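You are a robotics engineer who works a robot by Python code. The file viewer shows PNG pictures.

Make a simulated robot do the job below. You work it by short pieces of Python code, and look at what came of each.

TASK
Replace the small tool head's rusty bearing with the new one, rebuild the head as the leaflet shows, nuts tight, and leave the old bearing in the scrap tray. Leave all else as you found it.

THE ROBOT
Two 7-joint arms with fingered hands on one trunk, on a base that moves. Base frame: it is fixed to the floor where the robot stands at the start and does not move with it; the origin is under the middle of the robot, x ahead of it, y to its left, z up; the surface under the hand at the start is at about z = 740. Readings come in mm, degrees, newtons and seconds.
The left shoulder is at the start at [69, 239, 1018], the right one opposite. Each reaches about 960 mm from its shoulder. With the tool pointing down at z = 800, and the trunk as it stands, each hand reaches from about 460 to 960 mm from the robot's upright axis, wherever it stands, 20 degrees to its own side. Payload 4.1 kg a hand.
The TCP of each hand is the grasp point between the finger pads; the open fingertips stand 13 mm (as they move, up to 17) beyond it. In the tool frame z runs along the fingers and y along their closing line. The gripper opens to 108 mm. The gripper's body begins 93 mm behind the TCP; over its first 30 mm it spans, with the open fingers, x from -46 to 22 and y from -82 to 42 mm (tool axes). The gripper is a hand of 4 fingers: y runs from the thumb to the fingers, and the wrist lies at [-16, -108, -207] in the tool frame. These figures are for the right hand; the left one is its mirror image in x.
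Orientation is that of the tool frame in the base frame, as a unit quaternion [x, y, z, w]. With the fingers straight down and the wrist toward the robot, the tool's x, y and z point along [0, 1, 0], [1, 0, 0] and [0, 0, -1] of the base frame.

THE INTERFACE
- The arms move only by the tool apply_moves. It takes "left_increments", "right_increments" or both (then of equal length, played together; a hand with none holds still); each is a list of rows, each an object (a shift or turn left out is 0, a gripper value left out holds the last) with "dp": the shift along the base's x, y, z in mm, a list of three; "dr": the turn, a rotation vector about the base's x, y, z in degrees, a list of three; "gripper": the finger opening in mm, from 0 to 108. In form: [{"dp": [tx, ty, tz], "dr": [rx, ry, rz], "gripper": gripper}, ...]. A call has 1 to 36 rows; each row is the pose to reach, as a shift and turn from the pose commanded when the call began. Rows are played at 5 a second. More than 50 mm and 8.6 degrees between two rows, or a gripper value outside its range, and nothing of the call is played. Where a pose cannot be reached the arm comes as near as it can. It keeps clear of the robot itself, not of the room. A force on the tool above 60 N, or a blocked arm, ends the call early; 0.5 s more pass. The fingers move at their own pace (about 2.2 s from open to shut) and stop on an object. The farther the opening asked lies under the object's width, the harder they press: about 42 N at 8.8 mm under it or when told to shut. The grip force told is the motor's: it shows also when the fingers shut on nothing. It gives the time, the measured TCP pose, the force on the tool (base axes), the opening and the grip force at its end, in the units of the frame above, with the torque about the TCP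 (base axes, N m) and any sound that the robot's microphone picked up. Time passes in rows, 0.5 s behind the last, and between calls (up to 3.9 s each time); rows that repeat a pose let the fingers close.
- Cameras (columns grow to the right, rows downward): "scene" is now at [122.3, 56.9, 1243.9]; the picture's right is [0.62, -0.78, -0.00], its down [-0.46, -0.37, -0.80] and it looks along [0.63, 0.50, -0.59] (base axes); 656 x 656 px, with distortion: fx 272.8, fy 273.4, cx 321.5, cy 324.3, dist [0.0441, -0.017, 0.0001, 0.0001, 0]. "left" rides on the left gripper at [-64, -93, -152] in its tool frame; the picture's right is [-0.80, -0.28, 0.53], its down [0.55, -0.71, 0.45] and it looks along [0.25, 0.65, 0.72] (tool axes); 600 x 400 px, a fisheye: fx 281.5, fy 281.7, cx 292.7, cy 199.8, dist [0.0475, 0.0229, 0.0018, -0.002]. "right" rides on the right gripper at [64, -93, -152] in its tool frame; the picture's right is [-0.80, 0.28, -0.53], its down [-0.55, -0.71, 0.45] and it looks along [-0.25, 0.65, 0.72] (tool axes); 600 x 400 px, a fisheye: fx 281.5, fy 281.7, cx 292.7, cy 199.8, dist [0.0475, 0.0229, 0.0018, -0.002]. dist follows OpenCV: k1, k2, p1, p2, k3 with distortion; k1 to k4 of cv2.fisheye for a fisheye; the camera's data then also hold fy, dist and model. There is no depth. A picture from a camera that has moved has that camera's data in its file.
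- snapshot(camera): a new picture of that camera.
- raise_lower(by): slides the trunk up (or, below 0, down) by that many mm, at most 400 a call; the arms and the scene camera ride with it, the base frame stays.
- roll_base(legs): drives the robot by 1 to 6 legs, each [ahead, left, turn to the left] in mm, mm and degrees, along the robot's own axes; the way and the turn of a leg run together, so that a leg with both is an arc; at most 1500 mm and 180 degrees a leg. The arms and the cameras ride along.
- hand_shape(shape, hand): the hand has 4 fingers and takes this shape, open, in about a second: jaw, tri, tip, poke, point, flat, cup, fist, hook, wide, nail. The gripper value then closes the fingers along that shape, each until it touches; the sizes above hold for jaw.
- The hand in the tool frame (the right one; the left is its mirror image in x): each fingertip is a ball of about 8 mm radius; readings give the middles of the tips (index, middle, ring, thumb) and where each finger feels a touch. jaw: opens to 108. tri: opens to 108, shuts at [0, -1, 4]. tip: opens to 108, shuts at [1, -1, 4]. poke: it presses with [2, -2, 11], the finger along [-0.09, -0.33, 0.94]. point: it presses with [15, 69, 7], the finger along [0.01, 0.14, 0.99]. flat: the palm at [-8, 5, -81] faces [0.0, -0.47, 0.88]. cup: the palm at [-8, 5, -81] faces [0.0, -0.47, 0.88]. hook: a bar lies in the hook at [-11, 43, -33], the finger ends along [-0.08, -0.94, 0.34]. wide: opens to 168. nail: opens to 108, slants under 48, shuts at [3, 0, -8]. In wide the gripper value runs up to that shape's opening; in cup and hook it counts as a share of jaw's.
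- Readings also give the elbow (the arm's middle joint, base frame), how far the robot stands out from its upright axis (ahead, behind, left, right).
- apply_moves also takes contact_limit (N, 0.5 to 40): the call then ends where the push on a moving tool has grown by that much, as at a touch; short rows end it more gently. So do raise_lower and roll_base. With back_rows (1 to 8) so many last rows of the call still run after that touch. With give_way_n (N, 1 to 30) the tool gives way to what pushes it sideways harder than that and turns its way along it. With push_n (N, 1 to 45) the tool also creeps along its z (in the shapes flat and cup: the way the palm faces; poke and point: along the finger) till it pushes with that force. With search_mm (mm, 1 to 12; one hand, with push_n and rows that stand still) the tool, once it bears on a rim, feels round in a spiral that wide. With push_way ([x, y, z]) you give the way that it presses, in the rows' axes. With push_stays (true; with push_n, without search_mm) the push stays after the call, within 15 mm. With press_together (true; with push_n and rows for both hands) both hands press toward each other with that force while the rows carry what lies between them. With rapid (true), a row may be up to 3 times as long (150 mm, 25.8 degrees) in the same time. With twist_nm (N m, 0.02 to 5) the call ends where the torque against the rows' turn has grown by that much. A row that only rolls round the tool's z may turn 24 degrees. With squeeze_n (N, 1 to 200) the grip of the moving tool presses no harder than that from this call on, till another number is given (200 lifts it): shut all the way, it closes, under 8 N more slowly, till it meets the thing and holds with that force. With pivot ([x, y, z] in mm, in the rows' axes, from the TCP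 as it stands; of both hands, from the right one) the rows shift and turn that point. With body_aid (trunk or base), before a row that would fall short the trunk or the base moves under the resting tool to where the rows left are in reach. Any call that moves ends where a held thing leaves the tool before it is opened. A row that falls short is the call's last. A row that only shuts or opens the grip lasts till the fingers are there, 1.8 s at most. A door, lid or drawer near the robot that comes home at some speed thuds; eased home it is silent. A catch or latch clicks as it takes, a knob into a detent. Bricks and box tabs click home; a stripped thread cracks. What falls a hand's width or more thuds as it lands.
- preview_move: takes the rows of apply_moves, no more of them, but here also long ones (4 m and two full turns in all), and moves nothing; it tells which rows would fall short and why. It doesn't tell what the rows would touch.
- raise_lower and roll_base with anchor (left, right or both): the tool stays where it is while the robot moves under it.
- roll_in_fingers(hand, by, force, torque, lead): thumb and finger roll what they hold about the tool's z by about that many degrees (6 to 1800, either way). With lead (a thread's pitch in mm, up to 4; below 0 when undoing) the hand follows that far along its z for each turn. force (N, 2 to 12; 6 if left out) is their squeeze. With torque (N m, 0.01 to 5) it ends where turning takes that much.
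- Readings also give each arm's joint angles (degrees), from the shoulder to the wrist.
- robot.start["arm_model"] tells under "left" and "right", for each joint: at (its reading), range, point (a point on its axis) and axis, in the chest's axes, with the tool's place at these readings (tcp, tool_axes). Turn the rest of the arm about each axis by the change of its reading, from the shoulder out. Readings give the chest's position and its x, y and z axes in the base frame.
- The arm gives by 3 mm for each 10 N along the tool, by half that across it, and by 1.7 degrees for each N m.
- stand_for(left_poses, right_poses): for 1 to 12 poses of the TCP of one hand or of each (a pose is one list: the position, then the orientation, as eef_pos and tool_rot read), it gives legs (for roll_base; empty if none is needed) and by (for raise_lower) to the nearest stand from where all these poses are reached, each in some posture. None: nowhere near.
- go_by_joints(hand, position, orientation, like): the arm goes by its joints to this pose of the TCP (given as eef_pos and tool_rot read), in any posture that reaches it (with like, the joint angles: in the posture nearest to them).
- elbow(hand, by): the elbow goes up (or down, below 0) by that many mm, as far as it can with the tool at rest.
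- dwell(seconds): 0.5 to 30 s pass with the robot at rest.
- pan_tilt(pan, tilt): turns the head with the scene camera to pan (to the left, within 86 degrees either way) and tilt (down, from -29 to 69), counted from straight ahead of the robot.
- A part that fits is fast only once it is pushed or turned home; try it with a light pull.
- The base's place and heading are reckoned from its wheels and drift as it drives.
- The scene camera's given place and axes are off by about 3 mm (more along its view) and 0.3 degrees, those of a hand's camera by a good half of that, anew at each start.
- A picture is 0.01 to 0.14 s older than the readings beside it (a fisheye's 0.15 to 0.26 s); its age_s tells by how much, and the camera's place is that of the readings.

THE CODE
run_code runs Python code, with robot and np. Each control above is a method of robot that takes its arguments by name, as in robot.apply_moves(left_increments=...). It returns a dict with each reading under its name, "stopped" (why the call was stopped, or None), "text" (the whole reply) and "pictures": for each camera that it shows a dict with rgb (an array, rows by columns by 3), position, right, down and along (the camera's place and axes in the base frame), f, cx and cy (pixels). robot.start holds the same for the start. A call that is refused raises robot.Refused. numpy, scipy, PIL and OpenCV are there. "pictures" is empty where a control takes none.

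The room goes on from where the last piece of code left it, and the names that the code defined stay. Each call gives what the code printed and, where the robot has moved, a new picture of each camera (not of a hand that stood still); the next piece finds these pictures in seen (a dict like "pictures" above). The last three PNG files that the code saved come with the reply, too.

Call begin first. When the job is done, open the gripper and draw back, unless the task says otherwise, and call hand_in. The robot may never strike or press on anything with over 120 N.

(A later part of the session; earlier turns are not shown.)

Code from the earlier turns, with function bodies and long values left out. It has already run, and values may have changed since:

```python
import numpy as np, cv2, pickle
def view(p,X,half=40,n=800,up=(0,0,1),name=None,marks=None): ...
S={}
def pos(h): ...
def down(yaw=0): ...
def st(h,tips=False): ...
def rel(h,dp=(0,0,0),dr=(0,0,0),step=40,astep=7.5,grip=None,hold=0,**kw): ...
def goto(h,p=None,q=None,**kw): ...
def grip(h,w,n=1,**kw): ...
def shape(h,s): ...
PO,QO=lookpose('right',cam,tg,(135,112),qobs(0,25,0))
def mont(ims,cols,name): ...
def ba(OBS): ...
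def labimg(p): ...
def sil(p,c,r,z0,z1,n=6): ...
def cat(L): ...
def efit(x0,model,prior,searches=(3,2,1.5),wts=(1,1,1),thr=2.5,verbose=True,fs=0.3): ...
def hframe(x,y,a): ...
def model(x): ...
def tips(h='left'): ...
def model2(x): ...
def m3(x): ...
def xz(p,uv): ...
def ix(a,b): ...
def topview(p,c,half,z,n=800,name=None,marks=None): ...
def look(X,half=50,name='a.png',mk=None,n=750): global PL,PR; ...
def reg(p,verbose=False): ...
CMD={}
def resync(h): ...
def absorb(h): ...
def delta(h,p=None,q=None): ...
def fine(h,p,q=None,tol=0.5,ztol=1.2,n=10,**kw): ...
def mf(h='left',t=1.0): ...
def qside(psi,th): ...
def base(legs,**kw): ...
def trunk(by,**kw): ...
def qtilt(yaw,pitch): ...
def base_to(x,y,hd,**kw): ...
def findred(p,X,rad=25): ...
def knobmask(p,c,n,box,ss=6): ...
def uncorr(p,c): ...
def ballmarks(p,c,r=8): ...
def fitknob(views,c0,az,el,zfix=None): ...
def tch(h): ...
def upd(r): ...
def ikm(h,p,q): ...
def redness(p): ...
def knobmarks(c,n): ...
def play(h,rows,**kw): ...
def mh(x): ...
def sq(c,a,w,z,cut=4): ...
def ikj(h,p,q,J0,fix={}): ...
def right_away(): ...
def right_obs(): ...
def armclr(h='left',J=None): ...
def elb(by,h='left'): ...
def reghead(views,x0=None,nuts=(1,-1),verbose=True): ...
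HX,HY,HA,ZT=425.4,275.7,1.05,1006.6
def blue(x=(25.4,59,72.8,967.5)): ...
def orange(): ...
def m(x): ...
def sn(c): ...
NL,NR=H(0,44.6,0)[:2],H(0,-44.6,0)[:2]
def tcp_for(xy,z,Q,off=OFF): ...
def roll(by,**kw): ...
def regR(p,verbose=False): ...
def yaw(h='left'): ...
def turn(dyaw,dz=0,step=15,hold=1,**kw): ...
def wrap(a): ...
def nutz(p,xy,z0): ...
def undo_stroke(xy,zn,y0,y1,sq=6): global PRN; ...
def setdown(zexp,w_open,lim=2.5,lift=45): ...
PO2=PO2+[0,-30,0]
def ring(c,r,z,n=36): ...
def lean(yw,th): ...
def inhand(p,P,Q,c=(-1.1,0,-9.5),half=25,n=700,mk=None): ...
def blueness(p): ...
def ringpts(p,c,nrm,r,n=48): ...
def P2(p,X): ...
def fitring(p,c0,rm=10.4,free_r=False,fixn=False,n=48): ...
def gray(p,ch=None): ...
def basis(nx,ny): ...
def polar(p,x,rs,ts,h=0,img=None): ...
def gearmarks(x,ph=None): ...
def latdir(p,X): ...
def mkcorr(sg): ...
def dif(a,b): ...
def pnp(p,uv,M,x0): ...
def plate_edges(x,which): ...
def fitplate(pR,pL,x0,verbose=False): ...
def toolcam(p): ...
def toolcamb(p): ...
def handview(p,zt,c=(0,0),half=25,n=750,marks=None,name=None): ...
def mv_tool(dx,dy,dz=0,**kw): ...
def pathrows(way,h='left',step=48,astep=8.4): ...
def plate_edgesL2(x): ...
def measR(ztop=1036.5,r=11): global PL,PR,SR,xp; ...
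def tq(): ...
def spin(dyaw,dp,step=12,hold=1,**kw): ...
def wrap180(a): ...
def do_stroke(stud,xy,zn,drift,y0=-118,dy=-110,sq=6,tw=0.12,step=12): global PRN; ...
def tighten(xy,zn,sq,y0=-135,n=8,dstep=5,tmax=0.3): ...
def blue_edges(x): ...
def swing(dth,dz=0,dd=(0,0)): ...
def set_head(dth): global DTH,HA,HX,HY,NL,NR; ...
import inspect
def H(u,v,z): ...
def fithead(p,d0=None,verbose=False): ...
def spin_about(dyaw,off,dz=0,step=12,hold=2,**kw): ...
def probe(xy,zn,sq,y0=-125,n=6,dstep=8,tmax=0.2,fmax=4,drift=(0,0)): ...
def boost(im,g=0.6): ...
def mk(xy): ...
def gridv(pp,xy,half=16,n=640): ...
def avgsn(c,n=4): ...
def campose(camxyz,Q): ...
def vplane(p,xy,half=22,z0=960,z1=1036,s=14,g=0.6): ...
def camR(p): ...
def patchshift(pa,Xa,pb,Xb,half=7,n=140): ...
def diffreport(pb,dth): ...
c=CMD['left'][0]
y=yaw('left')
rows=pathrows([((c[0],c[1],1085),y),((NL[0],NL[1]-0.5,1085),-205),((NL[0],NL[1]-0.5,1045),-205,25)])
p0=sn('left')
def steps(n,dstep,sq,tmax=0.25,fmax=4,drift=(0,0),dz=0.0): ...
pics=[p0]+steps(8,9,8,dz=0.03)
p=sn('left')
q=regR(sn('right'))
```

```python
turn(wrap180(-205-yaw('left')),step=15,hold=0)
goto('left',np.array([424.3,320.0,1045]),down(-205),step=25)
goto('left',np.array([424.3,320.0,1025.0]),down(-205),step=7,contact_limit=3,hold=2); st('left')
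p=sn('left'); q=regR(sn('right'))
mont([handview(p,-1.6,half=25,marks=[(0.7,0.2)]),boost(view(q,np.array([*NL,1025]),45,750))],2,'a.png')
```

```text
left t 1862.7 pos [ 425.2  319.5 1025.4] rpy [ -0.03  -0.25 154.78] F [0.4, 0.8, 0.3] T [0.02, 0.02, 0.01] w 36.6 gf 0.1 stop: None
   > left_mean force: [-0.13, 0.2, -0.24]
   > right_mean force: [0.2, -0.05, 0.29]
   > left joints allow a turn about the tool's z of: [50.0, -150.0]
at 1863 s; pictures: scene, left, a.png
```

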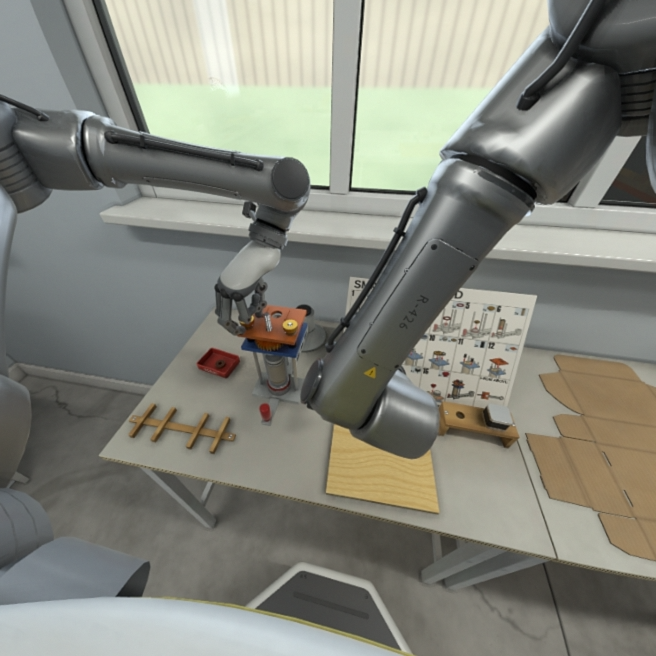

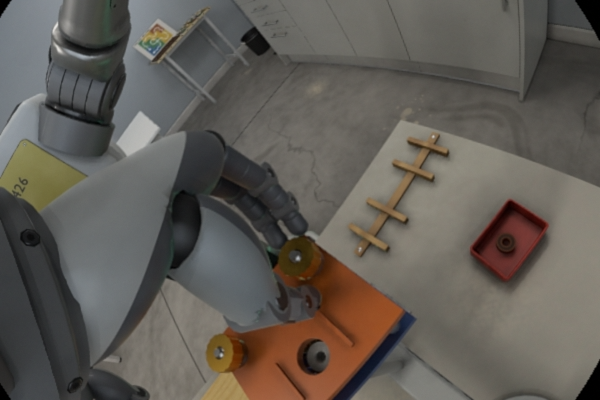

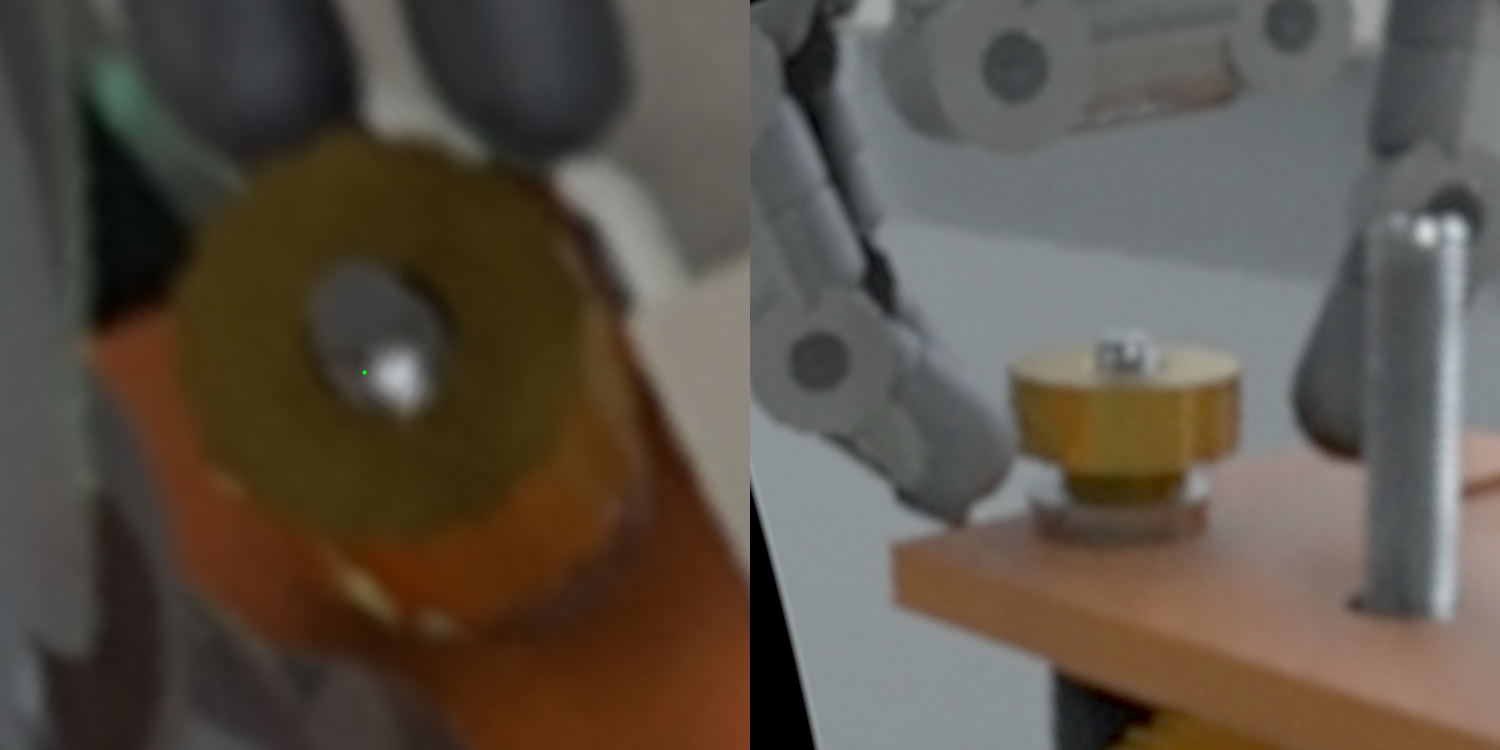

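```python
mv_tool(-0.9,2.0); p0=sn('left'); print(pos('left'),CMD['left'][0])
pics=[p0]+steps(8,8,12,dz=0.03,tmax=0.3,fmax=5)
grip('left',36,n=2)
q=regR(sn('right')); print(nutz(q,NR,1027.5),nutz(q,NL,1026.5))
mont([handview(p,-1.6,half=25,n=500,marks=[(0.7,0.2)]) for p in pics],3,'a.png')
```

```text
[ 424.1  321.7 1024.4] [ 423.12  321.62 1024.97]
grip 20.3 [-0.07, -0.17, 0.22] [-0.01 -0.02  0.01] [[-6.8, 12.0, 3.6], [5.9, 9.1, 3.7], [0.0, -13.6, 2.9]]
yaw 162.6 Tz -0.15 F [-0.51, -2.96, -0.07] w 19.0 gf 12.0 [[-7.6, 11.4, 4.1], [8.7, 8.8, 4.1], [-0.1, -14.9, 3.3]]
yaw 170.5 Tz -0.16 F [-0.03, -5.33, -0.12] w 17.8 gf 11.6 [[-7.6, 10.4, 4.0], [6.0, 9.0, 4.2], [-2.0, -15.0, 3.5]]
1027.5463900503207 1026.2916813722009
at 1870 s; pictures: scene, left, a.png
```

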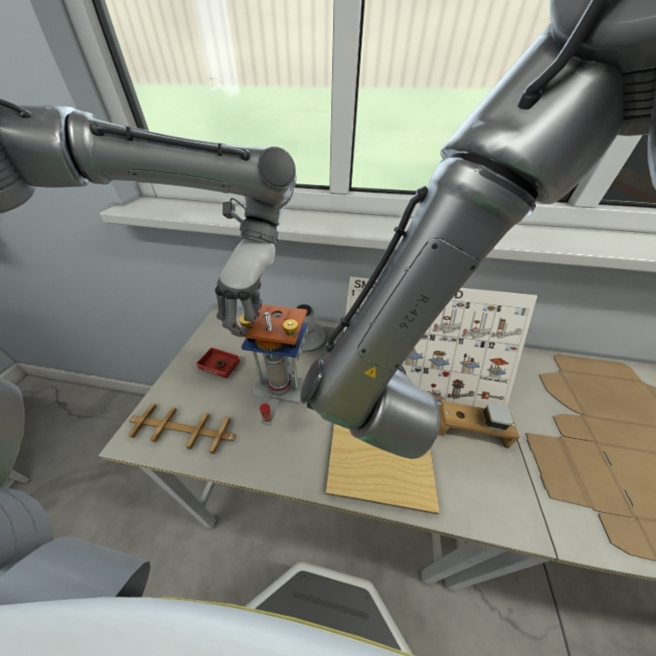

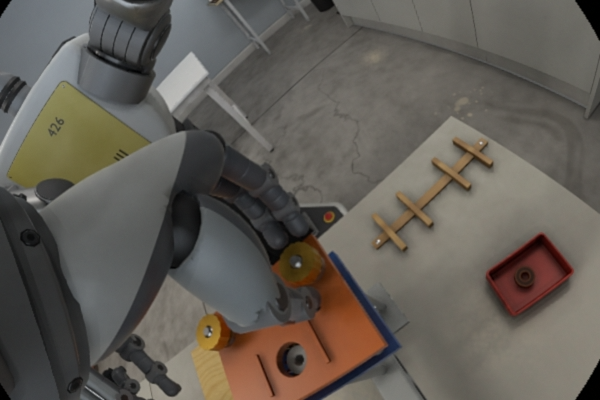

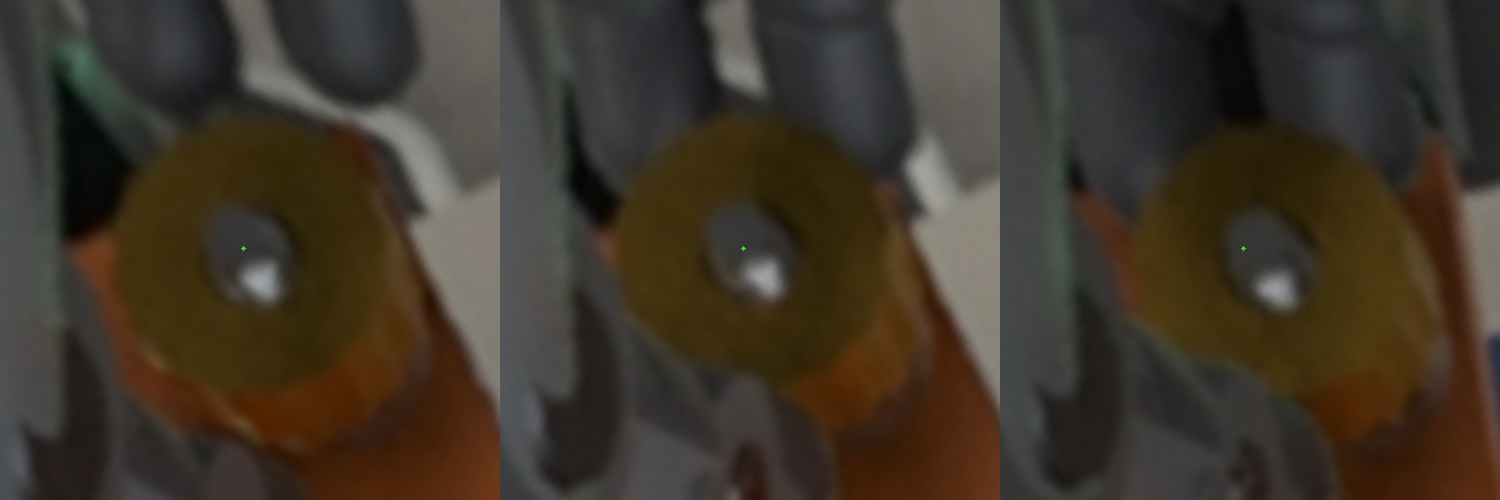

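```python
def nsteps(n,dstep,sq,tmax=0.3,fmax=7,k=0.3,dz=0.0,regrip=True):
    if regrip:
        grip('left',0,n=3,squeeze_n=sq); print('grip',S['left_gripper_width'],S['left_mean force'],tq(),tch('left'))
    pics=[sn('left')]; F=np.array(S['left_mean force']); ff=np.zeros(2)
    for i in range(n):
        d=np.clip(k*F[:2],-1.2,1.2)
        spin(dstep,(d[0],d[1],dz),hold=3)
        T=tq(); F=np.array(S['left_mean force']); print('yaw %.1f'%yaw('left'),'Tz %.2f'%T[2],'F',F,'w',S['left_gripper_width'],'gf',S['left_gripper_force'],'cmd',CMD['left'][0][:2].round(1),tch('left'))
        if abs(T[2])>tmax or np.hypot(F[0],F[1])>fmax: break
    pics.append(sn('left')); return pics
goto('left',np.array([423.3,321.3,1025.0]),down(-205),hold=2); p0=sn('left')
pics=[p0]+nsteps(8,3.5,20)
q=regR(sn('right')); print(nutz(q,NR,1027.5),nutz(q,NL,1026.5))
mont([handview(p,-1.6,half=25,n=500,marks=[(0.7,0.2)]) for p in pics],3,'a.png')
```

```text
grip 18.4 [-0.68, 0.19, 0.22] [0.02 0.   0.  ] [[-7.5, 11.7, 4.4], [5.5, 9.0, 4.9], [0.1, -13.8, 3.7]]
yaw 158.2 Tz -0.09 F [-1.48 -0.22 -0.35] w 17.6 gf 20.1 cmd [423.1 321.4] [[-7.4, 12.6, 5.2], [7.4, 8.3, 3.8], [-0.7, -14.2, 2.9]]
yaw 161.6 Tz -0.16 F [-0.46 -2.69 -0.17] w 17.0 gf 20.2 cmd [422.7 321.3] [[-9.6, 11.2, 4.4], [6.1, 9.3, 4.2], [-0.3, -14.8, 3.1]]
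yaw 165.0 Tz -0.14 F [-1.17 -1.16 -0.14] w 17.5 gf 20.0 cmd [422.5 320.5] [[-9.0, 10.7, 3.7], [7.2, 8.7, 4.2], [0.3, -13.3, 2.4]]
yaw 168.7 Tz -0.17 F [ 1.32 -3.53 -0.23] w 16.7 gf 20.0 cmd [422.2 320.1] [[-8.0, 11.3, 4.6], [5.7, 8.1, 3.5], [-0.7, -13.8, 2.7]]
yaw 172.1 Tz -0.17 F [ 0.38 -3.98  0.05] w 16.1 gf 19.9 cmd [422.6 319.1] [[-8.8, 11.8, 4.6], [4.8, 7.9, 3.4], [-1.0, -14.7, 3.3]]
yaw 175.7 Tz -0.19 F [ 0.68 -3.06 -0.29] w 16.1 gf 20.4 cmd [422.7 317.8] [[-8.2, 10.8, 3.6], [5.5, 8.7, 3.6], [-0.9, -14.9, 2.7]]
yaw 179.0 Tz -0.19 F [ 0.9  -1.01  0.11] w 16.8 gf 19.8 cmd [423.1 316.7] [[-8.1, 11.7, 4.2], [5.3, 7.0, 4.4], [-0.7, -13.4, 1.6]]
yaw -177.2 Tz -0.22 F [ 0.56 -2.73  0.  ] w 16.4 gf 20.0 cmd [423.4 316.4] [[-9.5, 11.8, 4.3], [4.8, 7.1, 3.0], [-2.0, -14.2, 1.9]]
1027.5990533336787 1025.7841811028452
at 1883 s; pictures: scene, left, a.png
```

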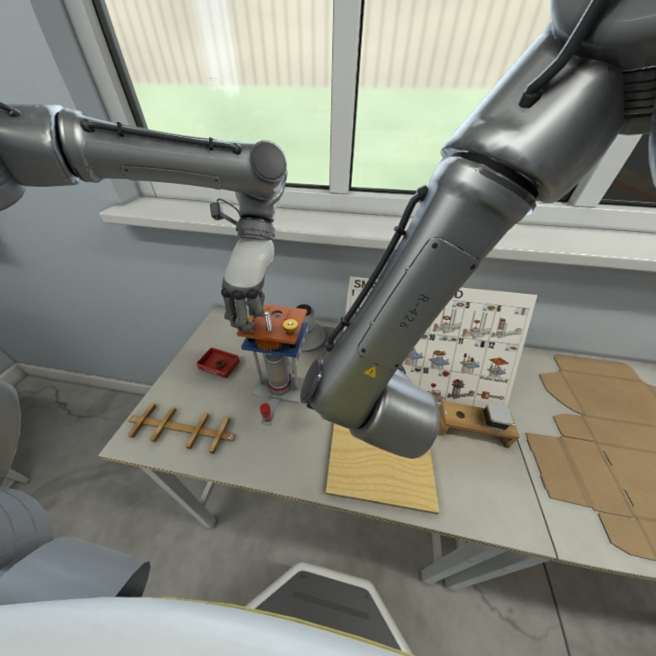

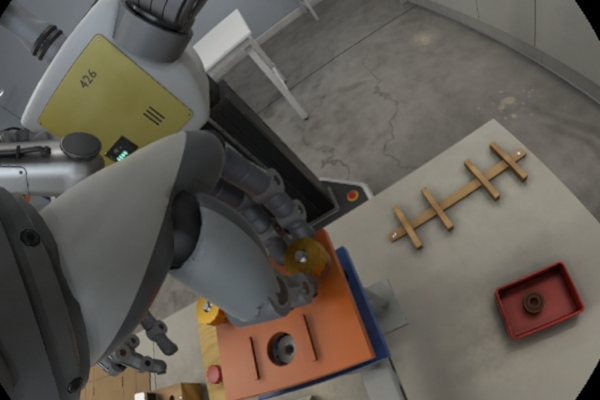

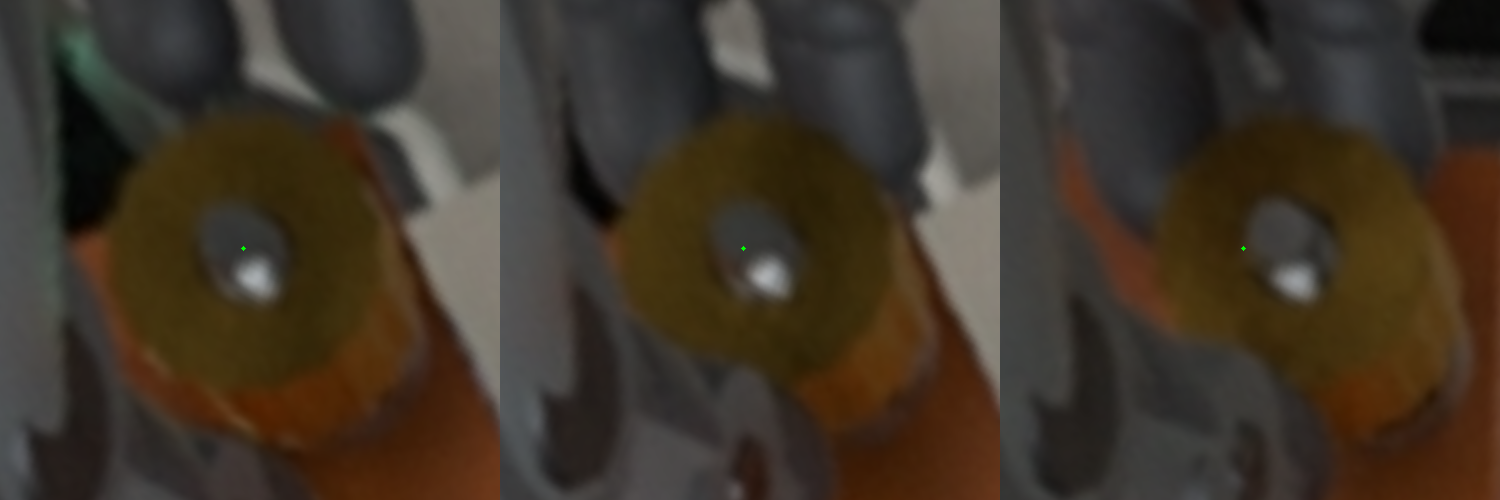

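```python
grip('left',36,n=2); goto('left',np.array([423.3,321.3,1025.0]),down(-205),hold=2); p0=sn('left')
def nuts(n=3):
    q=regR(avgsn('right',n)); zr,zl=nutz(q,NR,1027.3),nutz(q,NL,1026.5); print('R %.2f L %.2f rel %.2f'%(zr,zl,zr-zl),q['shift']); return q
q=nuts()
mont([handview(p0,-1.6,half=25,marks=[(0.7,0.2)]),boost(view(q,np.array([*NL,1022]),25,750))],2,'a.png')
```

```text
R 1027.56 L 1026.29 rel 1.27 [-0.51 -1.04  0.26]
at 1886 s; pictures: scene, left, a.png
```

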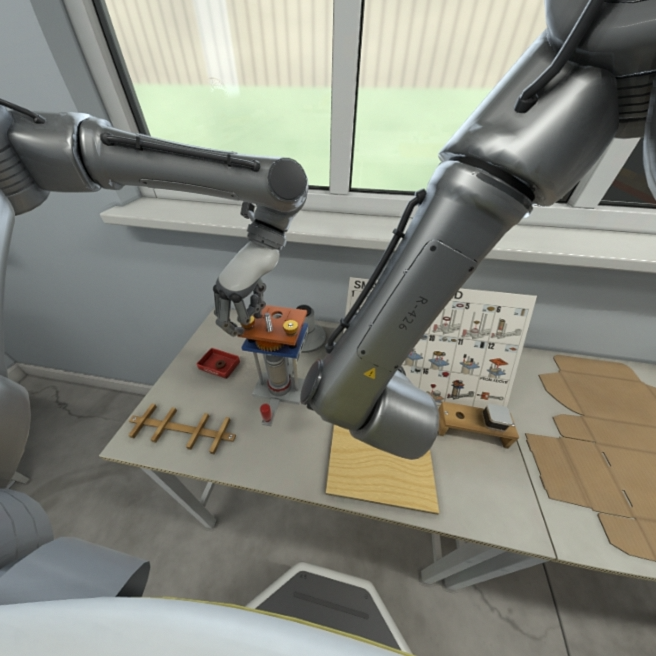

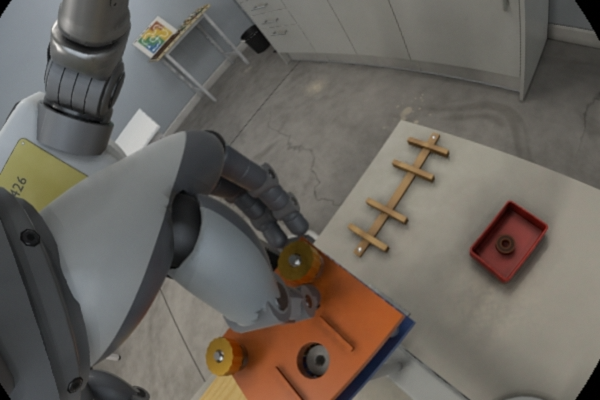

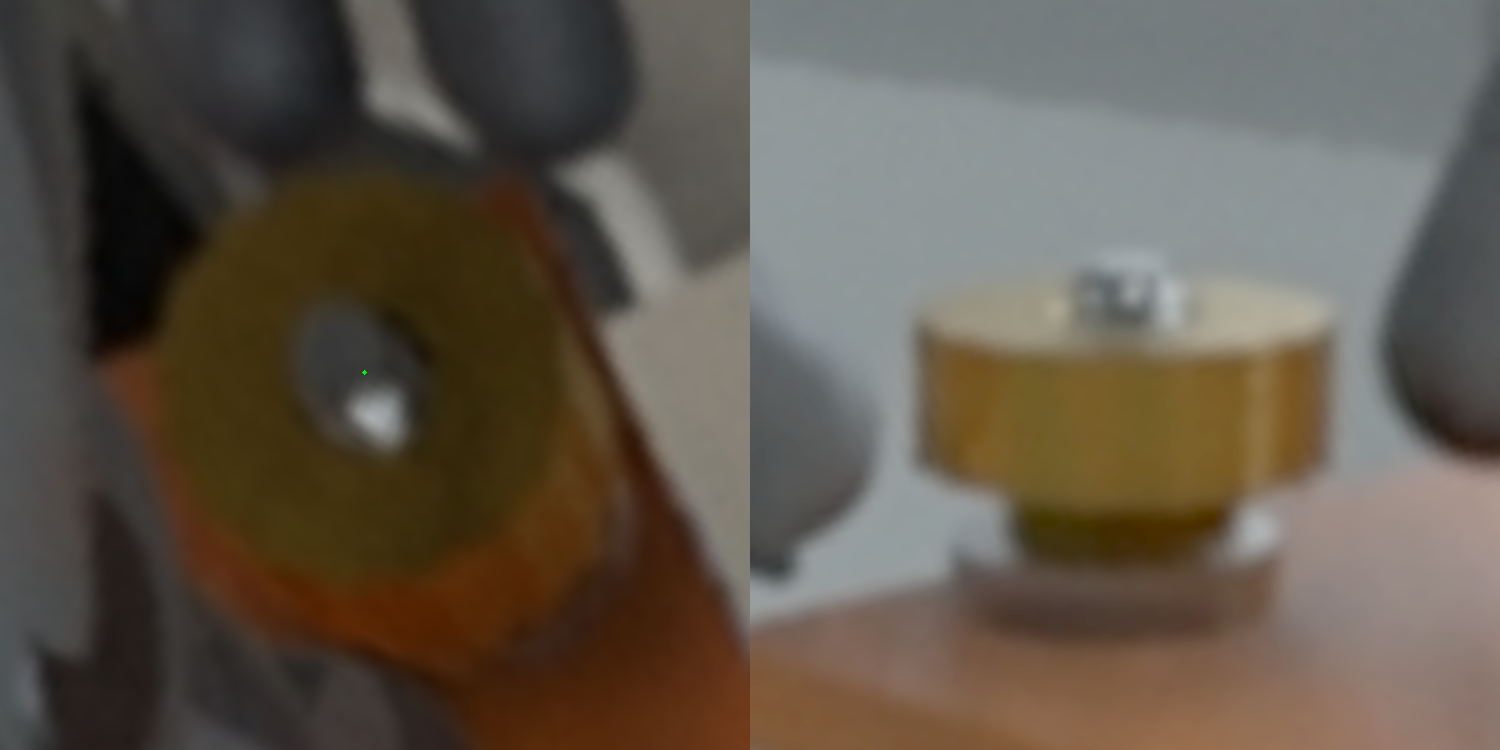

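```python
def goto_nut(xy,yw,z):
    c=CMD['left'][0]; y=yaw('left'); y=y-360 if y>0 else y
    rows=pathrows([((c[0],c[1],c[2]),y),((c[0],c[1],1078),y,30),((xy[0],xy[1],1078),yw),((xy[0],xy[1],1046),yw,25)])
    play('left',rows+[rows[-1]])
    goto('left',np.array([xy[0],xy[1],z]),down(yw),step=7,contact_limit=3,hold=2); st('left')
goto_nut((425.3,232.3),-190,1026.0)
p0=sn('left'); q=regR(sn('right'))
mont([handview(p0,-1.6,half=25,marks=[(0.7,0.2)]),boost(view(q,np.array([*NR,1030]),50,750))],2,'a.png')
```

```text
left t 1889.7 pos [ 424.7  231.4 1026.1] rpy [ -0.26   0.22 170.02] F [-0.4, -0.1, -0.3] T [-0.02, 0.0, 0.03] w 36.7 gf 0.1 stop: None
   > left_mean force: [-0.2, 0.02, 0.0]
   > right_mean force: [0.06, -0.19, 0.11]
   > left joints allow a turn about the tool's z of: [80.0, -120.0]
at 1890 s; pictures: scene, left, a.png
```

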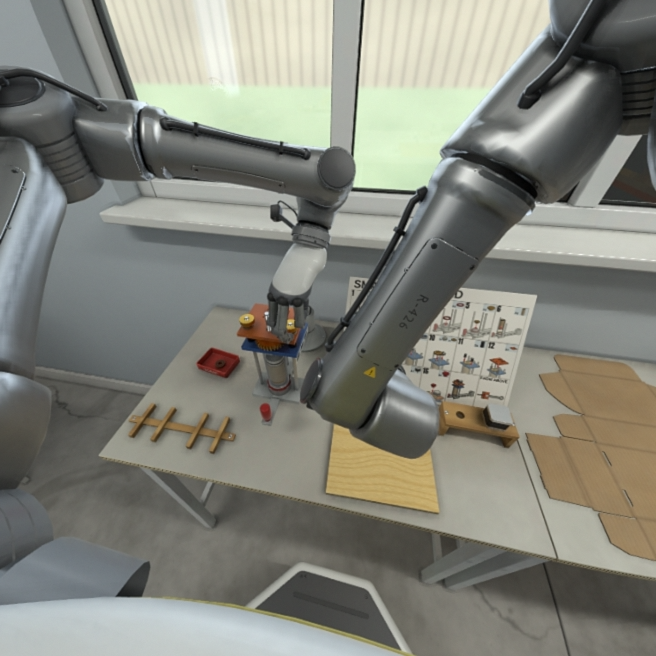

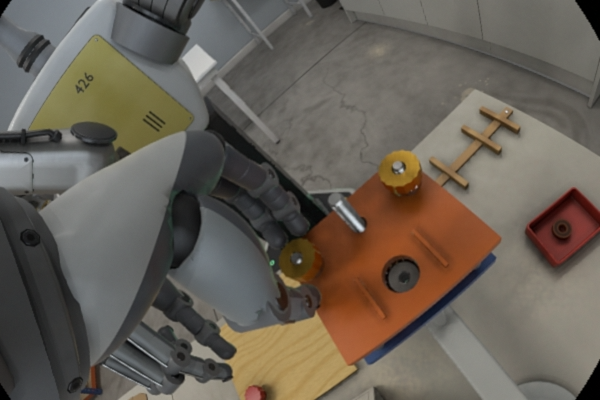

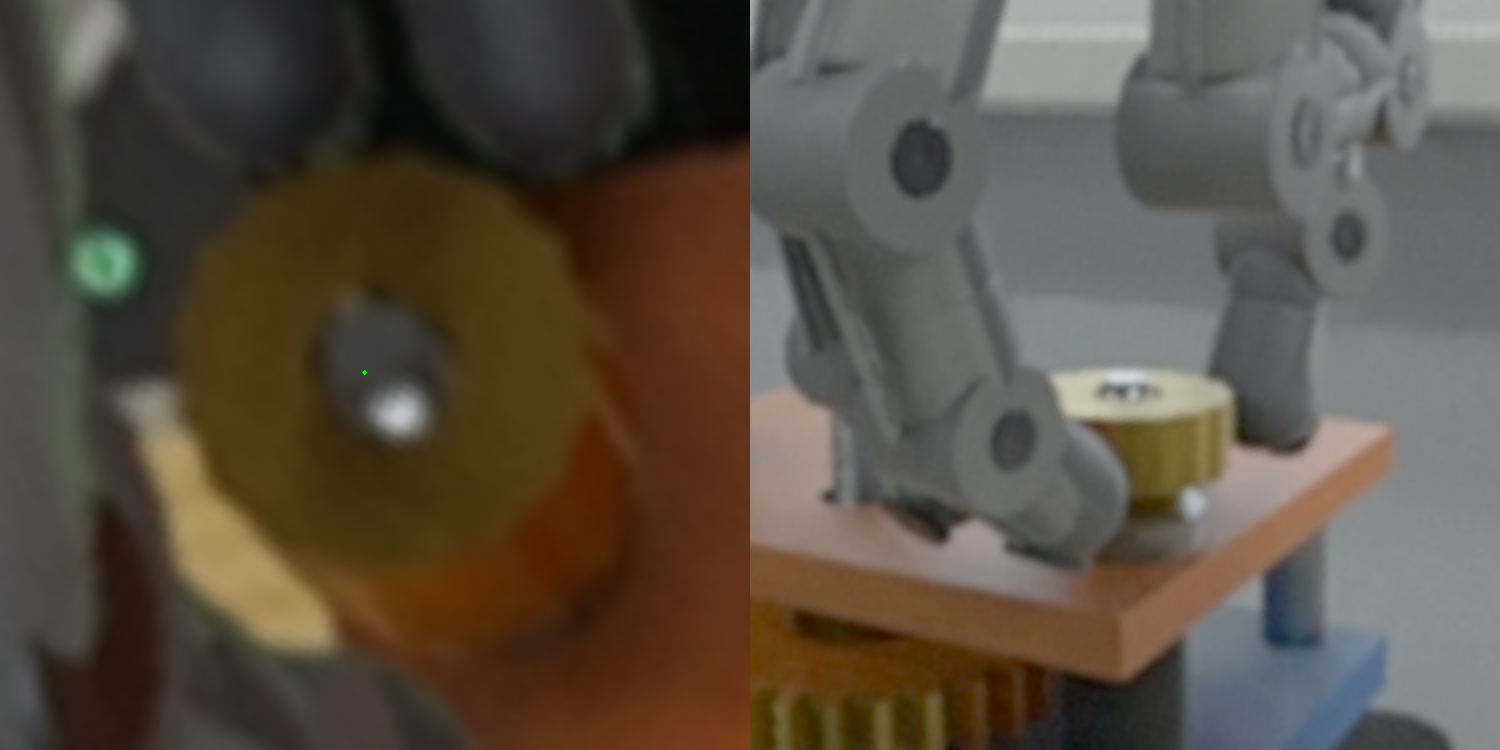

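```python
mv_tool(-0.9,0.6); p0=sn('left')
pics=[p0]+nsteps(8,7,12,k=0.2,dz=0.02,fmax=5)
grip('left',36,n=2)
mont([handview(p,-1.6,half=25,n=500,marks=[(0.7,0.2)]) for p in pics],3,'a.png')
```

```text
grip 22.2 [-0.36, -0.19, 0.28] [ 0.03  0.01 -0.07] [[-8.3, 10.1, 4.5], [7.1, 10.3, 3.9], [0.4, -15.3, 3.2]]
yaw 177.1 Tz -0.07 F [-0.98 -1.66 -0.32] w 20.9 gf 11.8 cmd [424.6 233. ] [[-7.6, 10.9, 4.4], [7.0, 10.0, 3.6], [-0.9, -15.5, 1.9]]
yaw -176.4 Tz -0.10 F [-0.7  -2.07  0.36] w 18.5 gf 12.1 cmd [424.4 232.6] [[-8.9, 10.6, 3.4], [6.6, 10.5, 4.0], [-1.0, -14.6, 2.7]]
yaw -169.1 Tz -0.05 F [-0.74 -3.13 -0.09] w 18.6 gf 11.8 cmd [424.3 232.2] [[-8.8, 11.1, 4.0], [6.5, 10.7, 3.9], [-1.5, -14.5, 3.3]]
yaw -161.9 Tz -0.08 F [ 1.34 -1.21  0.1 ] w 19.1 gf 12.1 cmd [424.1 231.6] [[-8.4, 9.9, 3.7], [5.8, 10.3, 4.0], [-0.3, -14.5, 3.5]]
yaw -155.0 Tz -0.08 F [ 0.42 -2.05 -0.04] w 19.2 gf 12.0 cmd [424.4 231.3] [[-9.1, 11.6, 3.7], [5.8, 10.5, 4.0], [-1.6, -15.1, 3.7]]
yaw -148.2 Tz -0.08 F [ 2.81 -2.42  0.43] w 18.6 gf 12.0 cmd [424.5 230.9] [[-7.5, 10.8, 3.2], [5.5, 9.7, 4.8], [-0.6, -14.8, 3.8]]
yaw -141.0 Tz -0.08 F [ 2.68 -2.17  0.04] w 18.4 gf 11.5 cmd [425.  230.4] [[-8.0, 11.1, 4.4], [5.2, 10.6, 4.4], [-1.2, -14.5, 2.0]]
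yaw -134.1 Tz -0.09 F [ 1.98 -0.71  0.49] w 18.3 gf 11.5 cmd [425.6 230. ] [[-8.3, 11.0, 3.9], [4.5, 10.2, 4.2], [-1.4, -14.6, 3.0]]
at 1904 s; pictures: scene, left, a.png
```

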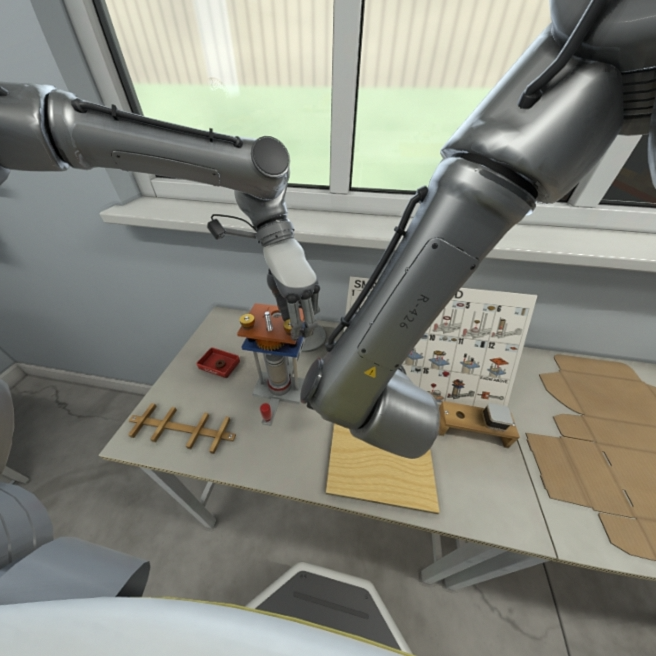

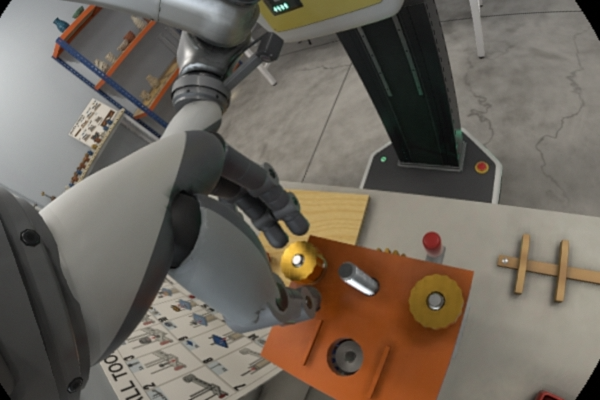

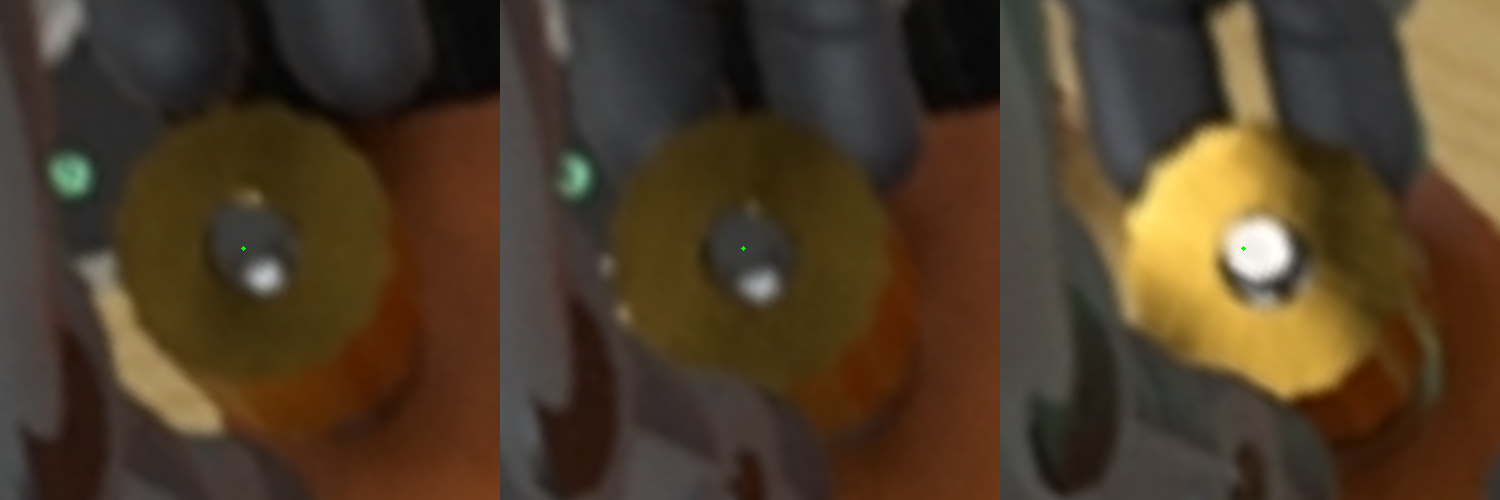

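```python
goto('left',np.array([424.8,233.0,1026.2]),down(-190),hold=2); p0=sn('left')
pics=[p0]+nsteps(7,8,10,k=0.2,dz=0.03,fmax=5)
grip('left',36,n=2)
goto_nut((423.3,321.3),-205,1025.0)
q=nuts(); p1=sn('left')
mont([handview(p,-1.6,half=25,n=500,marks=[(0.7,0.2)]) for p in (pics[0],pics[2],p1)],3,'a.png')
```

```text
grip 20.5 [-0.29, -0.04, 0.45] [-0.01 -0.03 -0.01] [[-6.3, 11.0, 4.6], [6.6, 10.6, 4.0], [0.6, -13.7, 3.4]]
yaw 177.9 Tz -0.07 F [ 0.17 -0.5   0.05] w 20.7 gf 10.0 cmd [424.8 233.1] [[-5.7, 11.8, 4.2], [7.0, 11.3, 3.6], [-0.4, -14.3, 3.7]]
yaw -174.2 Tz -0.04 F [ 0.54 -0.97  0.32] w 20.0 gf 10.1 cmd [424.8 233. ] [[-5.4, 12.4, 4.1], [7.2, 11.4, 4.2], [-0.2, -14.6, 3.8]]
yaw -165.9 Tz -0.05 F [ 2.26 -1.98 -0.08] w 19.4 gf 10.1 cmd [424.9 232.8] [[-6.4, 11.9, 3.4], [5.9, 10.9, 3.8], [0.5, -13.9, 3.1]]
yaw -157.8 Tz -0.07 F [ 0.03 -0.13  0.43] w 19.5 gf 10.7 cmd [425.4 232.4] [[-5.7, 12.8, 3.4], [6.1, 11.9, 3.6], [0.1, -12.9, 3.5]]
yaw -149.9 Tz -0.07 F [0.   0.54 0.63] w 19.3 gf 9.7 cmd [425.4 232.4] [[-6.3, 12.6, 4.9], [6.2, 12.0, 4.6], [0.1, -12.7, 3.0]]
yaw -142.0 Tz -0.09 F [ 0.73 -0.96  1.9 ] w 19.3 gf 10.4 cmd [425.4 232.5] [[-5.9, 12.8, 5.0], [6.5, 12.2, 4.9], [0.5, -13.4, 3.0]]
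yaw -134.0 Tz -0.06 F [-0.63 -0.68  0.87] w 19.1 gf 10.0 cmd [425.5 232.3] [[-6.1, 13.1, 5.0], [5.4, 11.6, 4.3], [0.5, -12.9, 3.7]]
left t 1923.3 pos [ 422.9  321.3 1024.3] rpy [ -0.06  -0.1  154.93] F [0.5, -0.6, -0.3] T [0.02, 0.0, 0.0] w 37.6 gf 0.2 stop: None
   > left_mean force: [0.04, -0.33, -0.01]
   > right_mean force: [-0.24, 0.13, -0.5]
   > left joints allow a turn about the tool's z of: [50.0, -140.0]
R 1028.15 L 1026.49 rel 1.66 [-1.24 -0.75  0.72]
at 1923 s; pictures: scene, left, a.png
```

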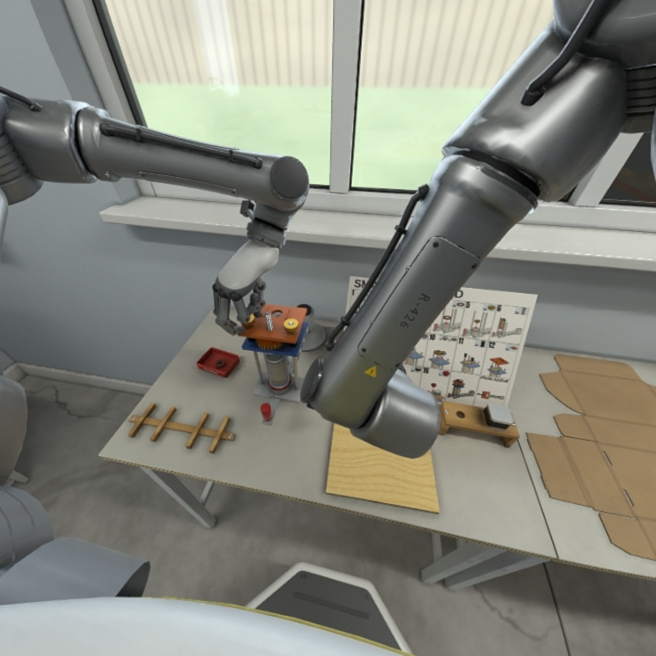

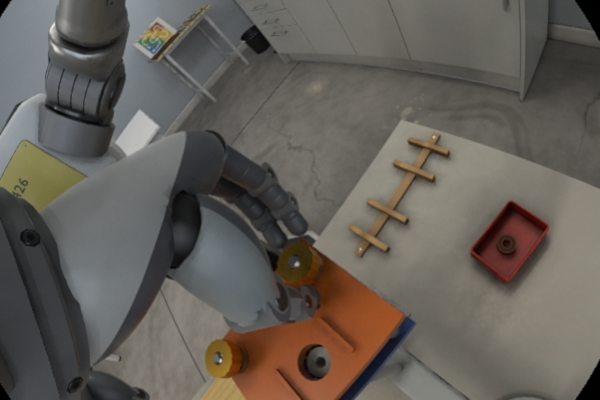

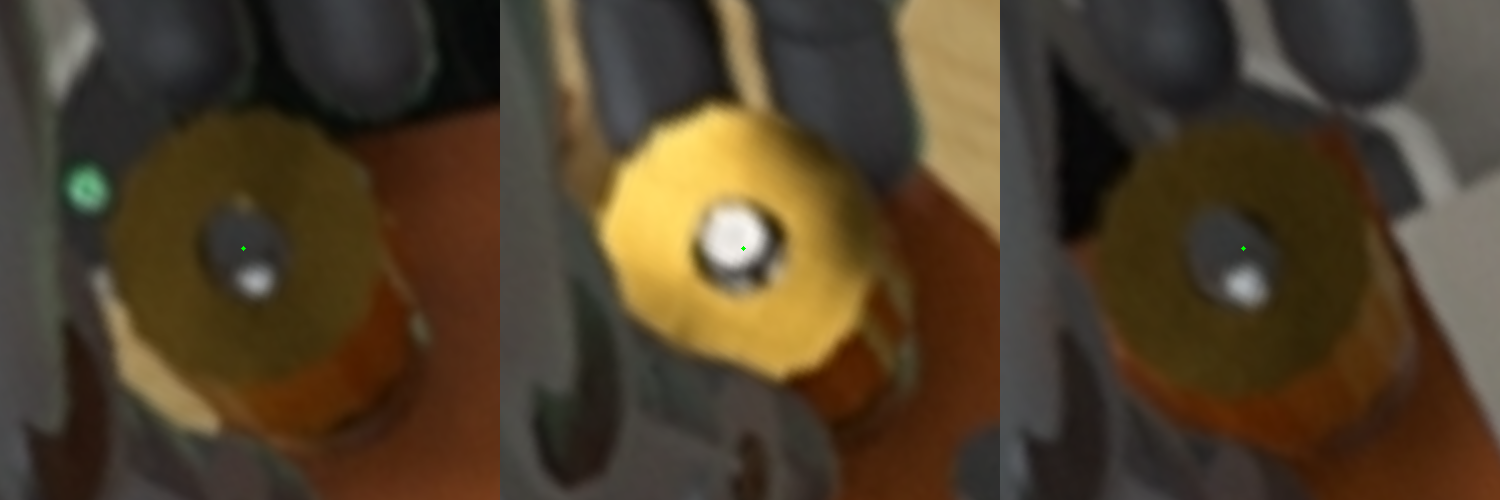

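```python
p0=sn('left')
pics=[p0]+nsteps(9,7,16,k=0.2,dz=0.03,fmax=6)
grip('left',36,n=2)
goto('left',np.array([423.3,321.3,1025.2]),down(-205),hold=2); q=nuts()
mont([handview(p,-1.6,half=25,n=500,marks=[(0.7,0.2)]) for p in pics],3,'a.png')
```

```text
grip 21.3 [-0.39, 0.03, -0.04] [ 0.01 -0.02 -0.01] [[-6.6, 9.8, 3.9], [5.0, 11.2, 4.4], [0.4, -15.5, 3.1]]
yaw 161.9 Tz -0.11 F [-1.31 -1.34  0.02] w 19.2 gf 15.3 cmd [423.2 321.3] [[-7.2, 9.4, 3.9], [7.3, 10.7, 4.7], [0.9, -14.2, 2.4]]
yaw 168.9 Tz -0.16 F [-0.83 -1.04 -0.01] w 18.3 gf 16.2 cmd [422.9 321. ] [[-7.1, 10.0, 4.0], [6.6, 10.4, 4.2], [-0.2, -15.1, 3.5]]
yaw 176.0 Tz -0.09 F [-1.09 -0.34  0.21] w 18.1 gf 15.8 cmd [422.7 320.8] [[-6.6, 10.0, 3.6], [7.1, 10.2, 4.8], [0.2, -15.2, 2.6]]
yaw -176.9 Tz -0.14 F [-1.47 -0.5   0.01] w 18.0 gf 16.0 cmd [422.5 320.8] [[-6.6, 9.8, 3.7], [7.0, 10.4, 3.3], [0.2, -14.8, 3.6]]
yaw -170.0 Tz -0.01 F [ 0.63 -0.86  0.47] w 18.0 gf 11.5 cmd [422.2 320.7] [[-6.6, 9.8, 4.3], [6.9, 10.3, 3.7], [1.1, -15.2, 2.8]]
yaw -163.1 Tz -0.05 F [-0.07 -1.59  0.11] w 18.1 gf 16.1 cmd [422.4 320.5] [[-6.9, 9.9, 3.6], [5.4, 10.2, 4.4], [0.4, -14.3, 3.3]]
yaw -156.1 Tz -0.13 F [-0.57 -0.33  0.15] w 18.3 gf 16.1 cmd [422.3 320.2] [[-7.1, 9.4, 4.3], [5.9, 9.5, 4.3], [-0.8, -15.4, 3.1]]
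yaw -148.8 Tz -0.10 F [-0.36 -1.75  0.19] w 18.3 gf 16.1 cmd [422.2 320.1] [[-7.1, 9.8, 3.6], [6.4, 9.7, 3.8], [0.4, -15.2, 3.4]]
yaw -142.1 Tz -0.12 F [-1.06 -0.57  0.09] w 18.3 gf 16.1 cmd [422.2 319.8] [[-6.9, 9.5, 3.1], [7.0, 10.3, 4.1], [-0.2, -15.2, 2.9]]
R 1027.96 L 1026.44 rel 1.52 [-1.09 -0.92  0.62]
at 1941 s; pictures: scene, a.png
```

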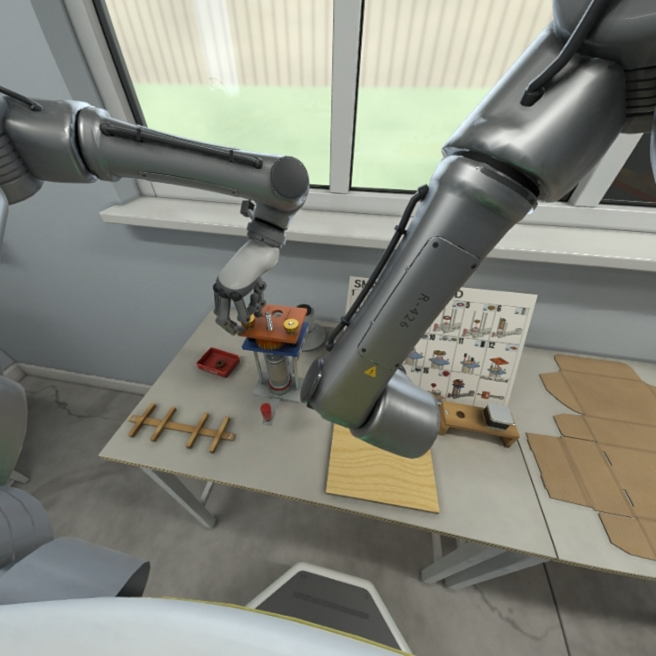

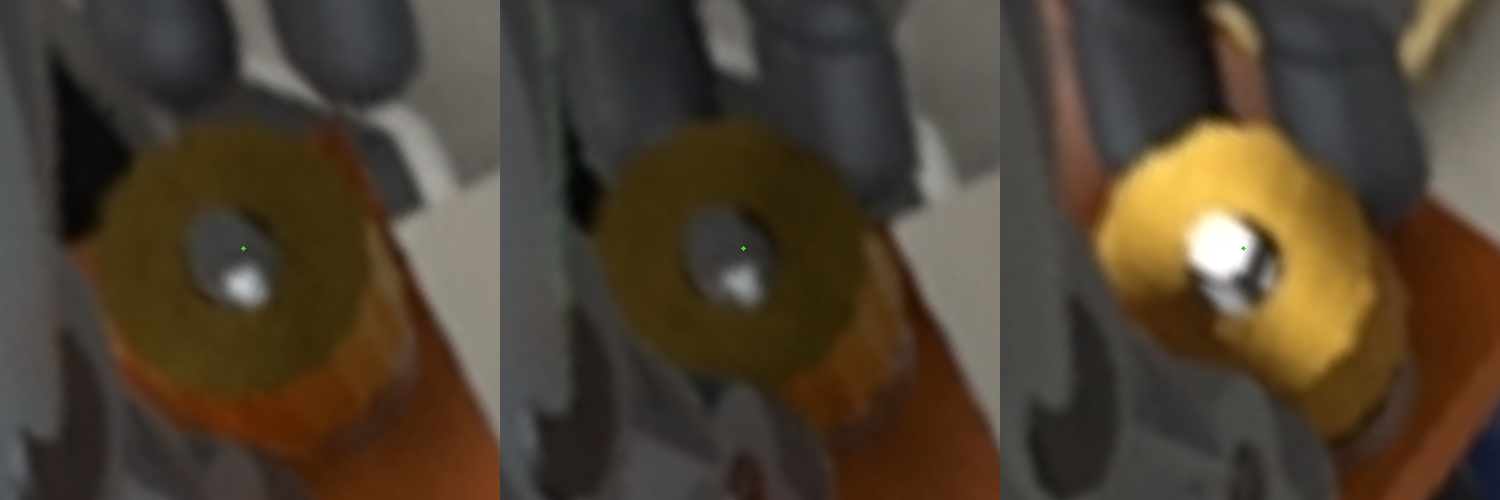

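```python
for s_ in range(2):
    pics=nsteps(6,11,14,k=0.15,dz=0.04,fmax=6)
    grip('left',36,n=2)
    goto('left',np.array([423.3,321.3,1025.4]),down(-205),hold=2); q=nuts()
mont([gridv(q,NL),gridv(q,NR)],2,'a.png')
```

```text
grip 21.3 [-0.2, -0.13, 0.15] [-0.01 -0.01 -0.05] [[-8.4, 11.0, 3.3], [7.2, 10.6, 3.6], [-1.2, -14.9, 3.6]]
yaw 166.2 Tz -0.08 F [-0.4   1.25 -0.11] w 20.3 gf 13.6 cmd [423.4 321.2] [[-6.9, 10.2, 4.2], [7.0, 11.9, 4.3], [1.8, -15.3, 2.7]]
yaw 177.1 Tz -0.07 F [0.3  0.67 0.34] w 20.0 gf 13.7 cmd [423.3 321.4] [[-7.6, 11.3, 4.3], [6.3, 11.1, 4.1], [1.1, -13.9, 2.7]]
yaw -172.0 Tz -0.05 F [ 0.42 -2.38  0.06] w 21.2 gf 14.0 cmd [423.4 321.5] [[-8.0, 10.1, 4.8], [6.8, 11.5, 3.9], [1.1, -14.6, 3.8]]
yaw -161.2 Tz -0.08 F [-0.39 -1.02 -0.09] w 19.4 gf 13.9 cmd [423.4 321.1] [[-7.7, 11.4, 3.4], [7.2, 11.5, 3.6], [1.2, -14.1, 2.9]]
yaw -149.8 Tz -0.11 F [ 0.84 -1.4   0.13] w 19.8 gf 14.0 cmd [423.4 321. ] [[-7.9, 10.1, 3.8], [7.0, 11.2, 4.2], [0.7, -13.7, 2.7]]
yaw -139.0 Tz -0.08 F [ 0.34 -1.63  0.12] w 20.3 gf 13.9 cmd [423.5 320.8] [[-6.0, 11.1, 3.6], [7.1, 11.1, 4.5], [1.2, -13.4, 2.6]]
R 1027.85 L 1026.46 rel 1.39 [-0.95 -1.07  0.53]
grip 18.9 [0.0, 0.2, 0.06] [ 0.01  0.01 -0.07] [[-6.2, 12.2, 3.9], [7.2, 9.4, 4.1], [0.2, -14.4, 3.6]]
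yaw 166.2 Tz -0.04 F [ 1.51 -1.93  0.39] w 17.2 gf 14.1 cmd [423.3 321.3] [[-6.2, 11.1, 3.5], [7.2, 10.3, 4.2], [0.3, -13.8, 2.9]]
yaw 177.1 Tz -0.07 F [-0.64 -0.71  0.03] w 17.7 gf 13.8 cmd [423.5 321. ] [[-6.2, 12.6, 5.1], [7.3, 10.3, 4.2], [-0.2, -14.0, 2.9]]
yaw -172.1 Tz -0.11 F [-1.15 -1.73 -0.02] w 17.7 gf 14.1 cmd [423.4 320.9] [[-6.0, 11.7, 4.7], [6.8, 9.8, 4.2], [0.3, -14.3, 3.2]]
yaw -161.2 Tz -0.02 F [ 1.6  -2.29  0.33] w 18.4 gf 13.3 cmd [423.3 320.7] [[-6.0, 10.3, 4.4], [6.6, 10.2, 3.1], [0.4, -14.6, 3.4]]
yaw -150.0 Tz 0.00 F [ 0.09 -1.23  0.16] w 18.9 gf 14.0 cmd [423.5 320.3] [[-6.3, 11.1, 4.0], [6.3, 10.4, 3.5], [0.7, -13.4, 2.6]]
yaw -139.2 Tz -0.08 F [ 1.81 -1.45 -0.12] w 18.9 gf 13.9 cmd [423.5 320.1] [[-5.5, 11.2, 3.6], [6.4, 10.6, 4.1], [-0.7, -13.8, 3.0]]
R 1027.79 L 1026.67 rel 1.13 [-0.79  0.02  0.19]
at 1969 s; pictures: scene, a.png
```

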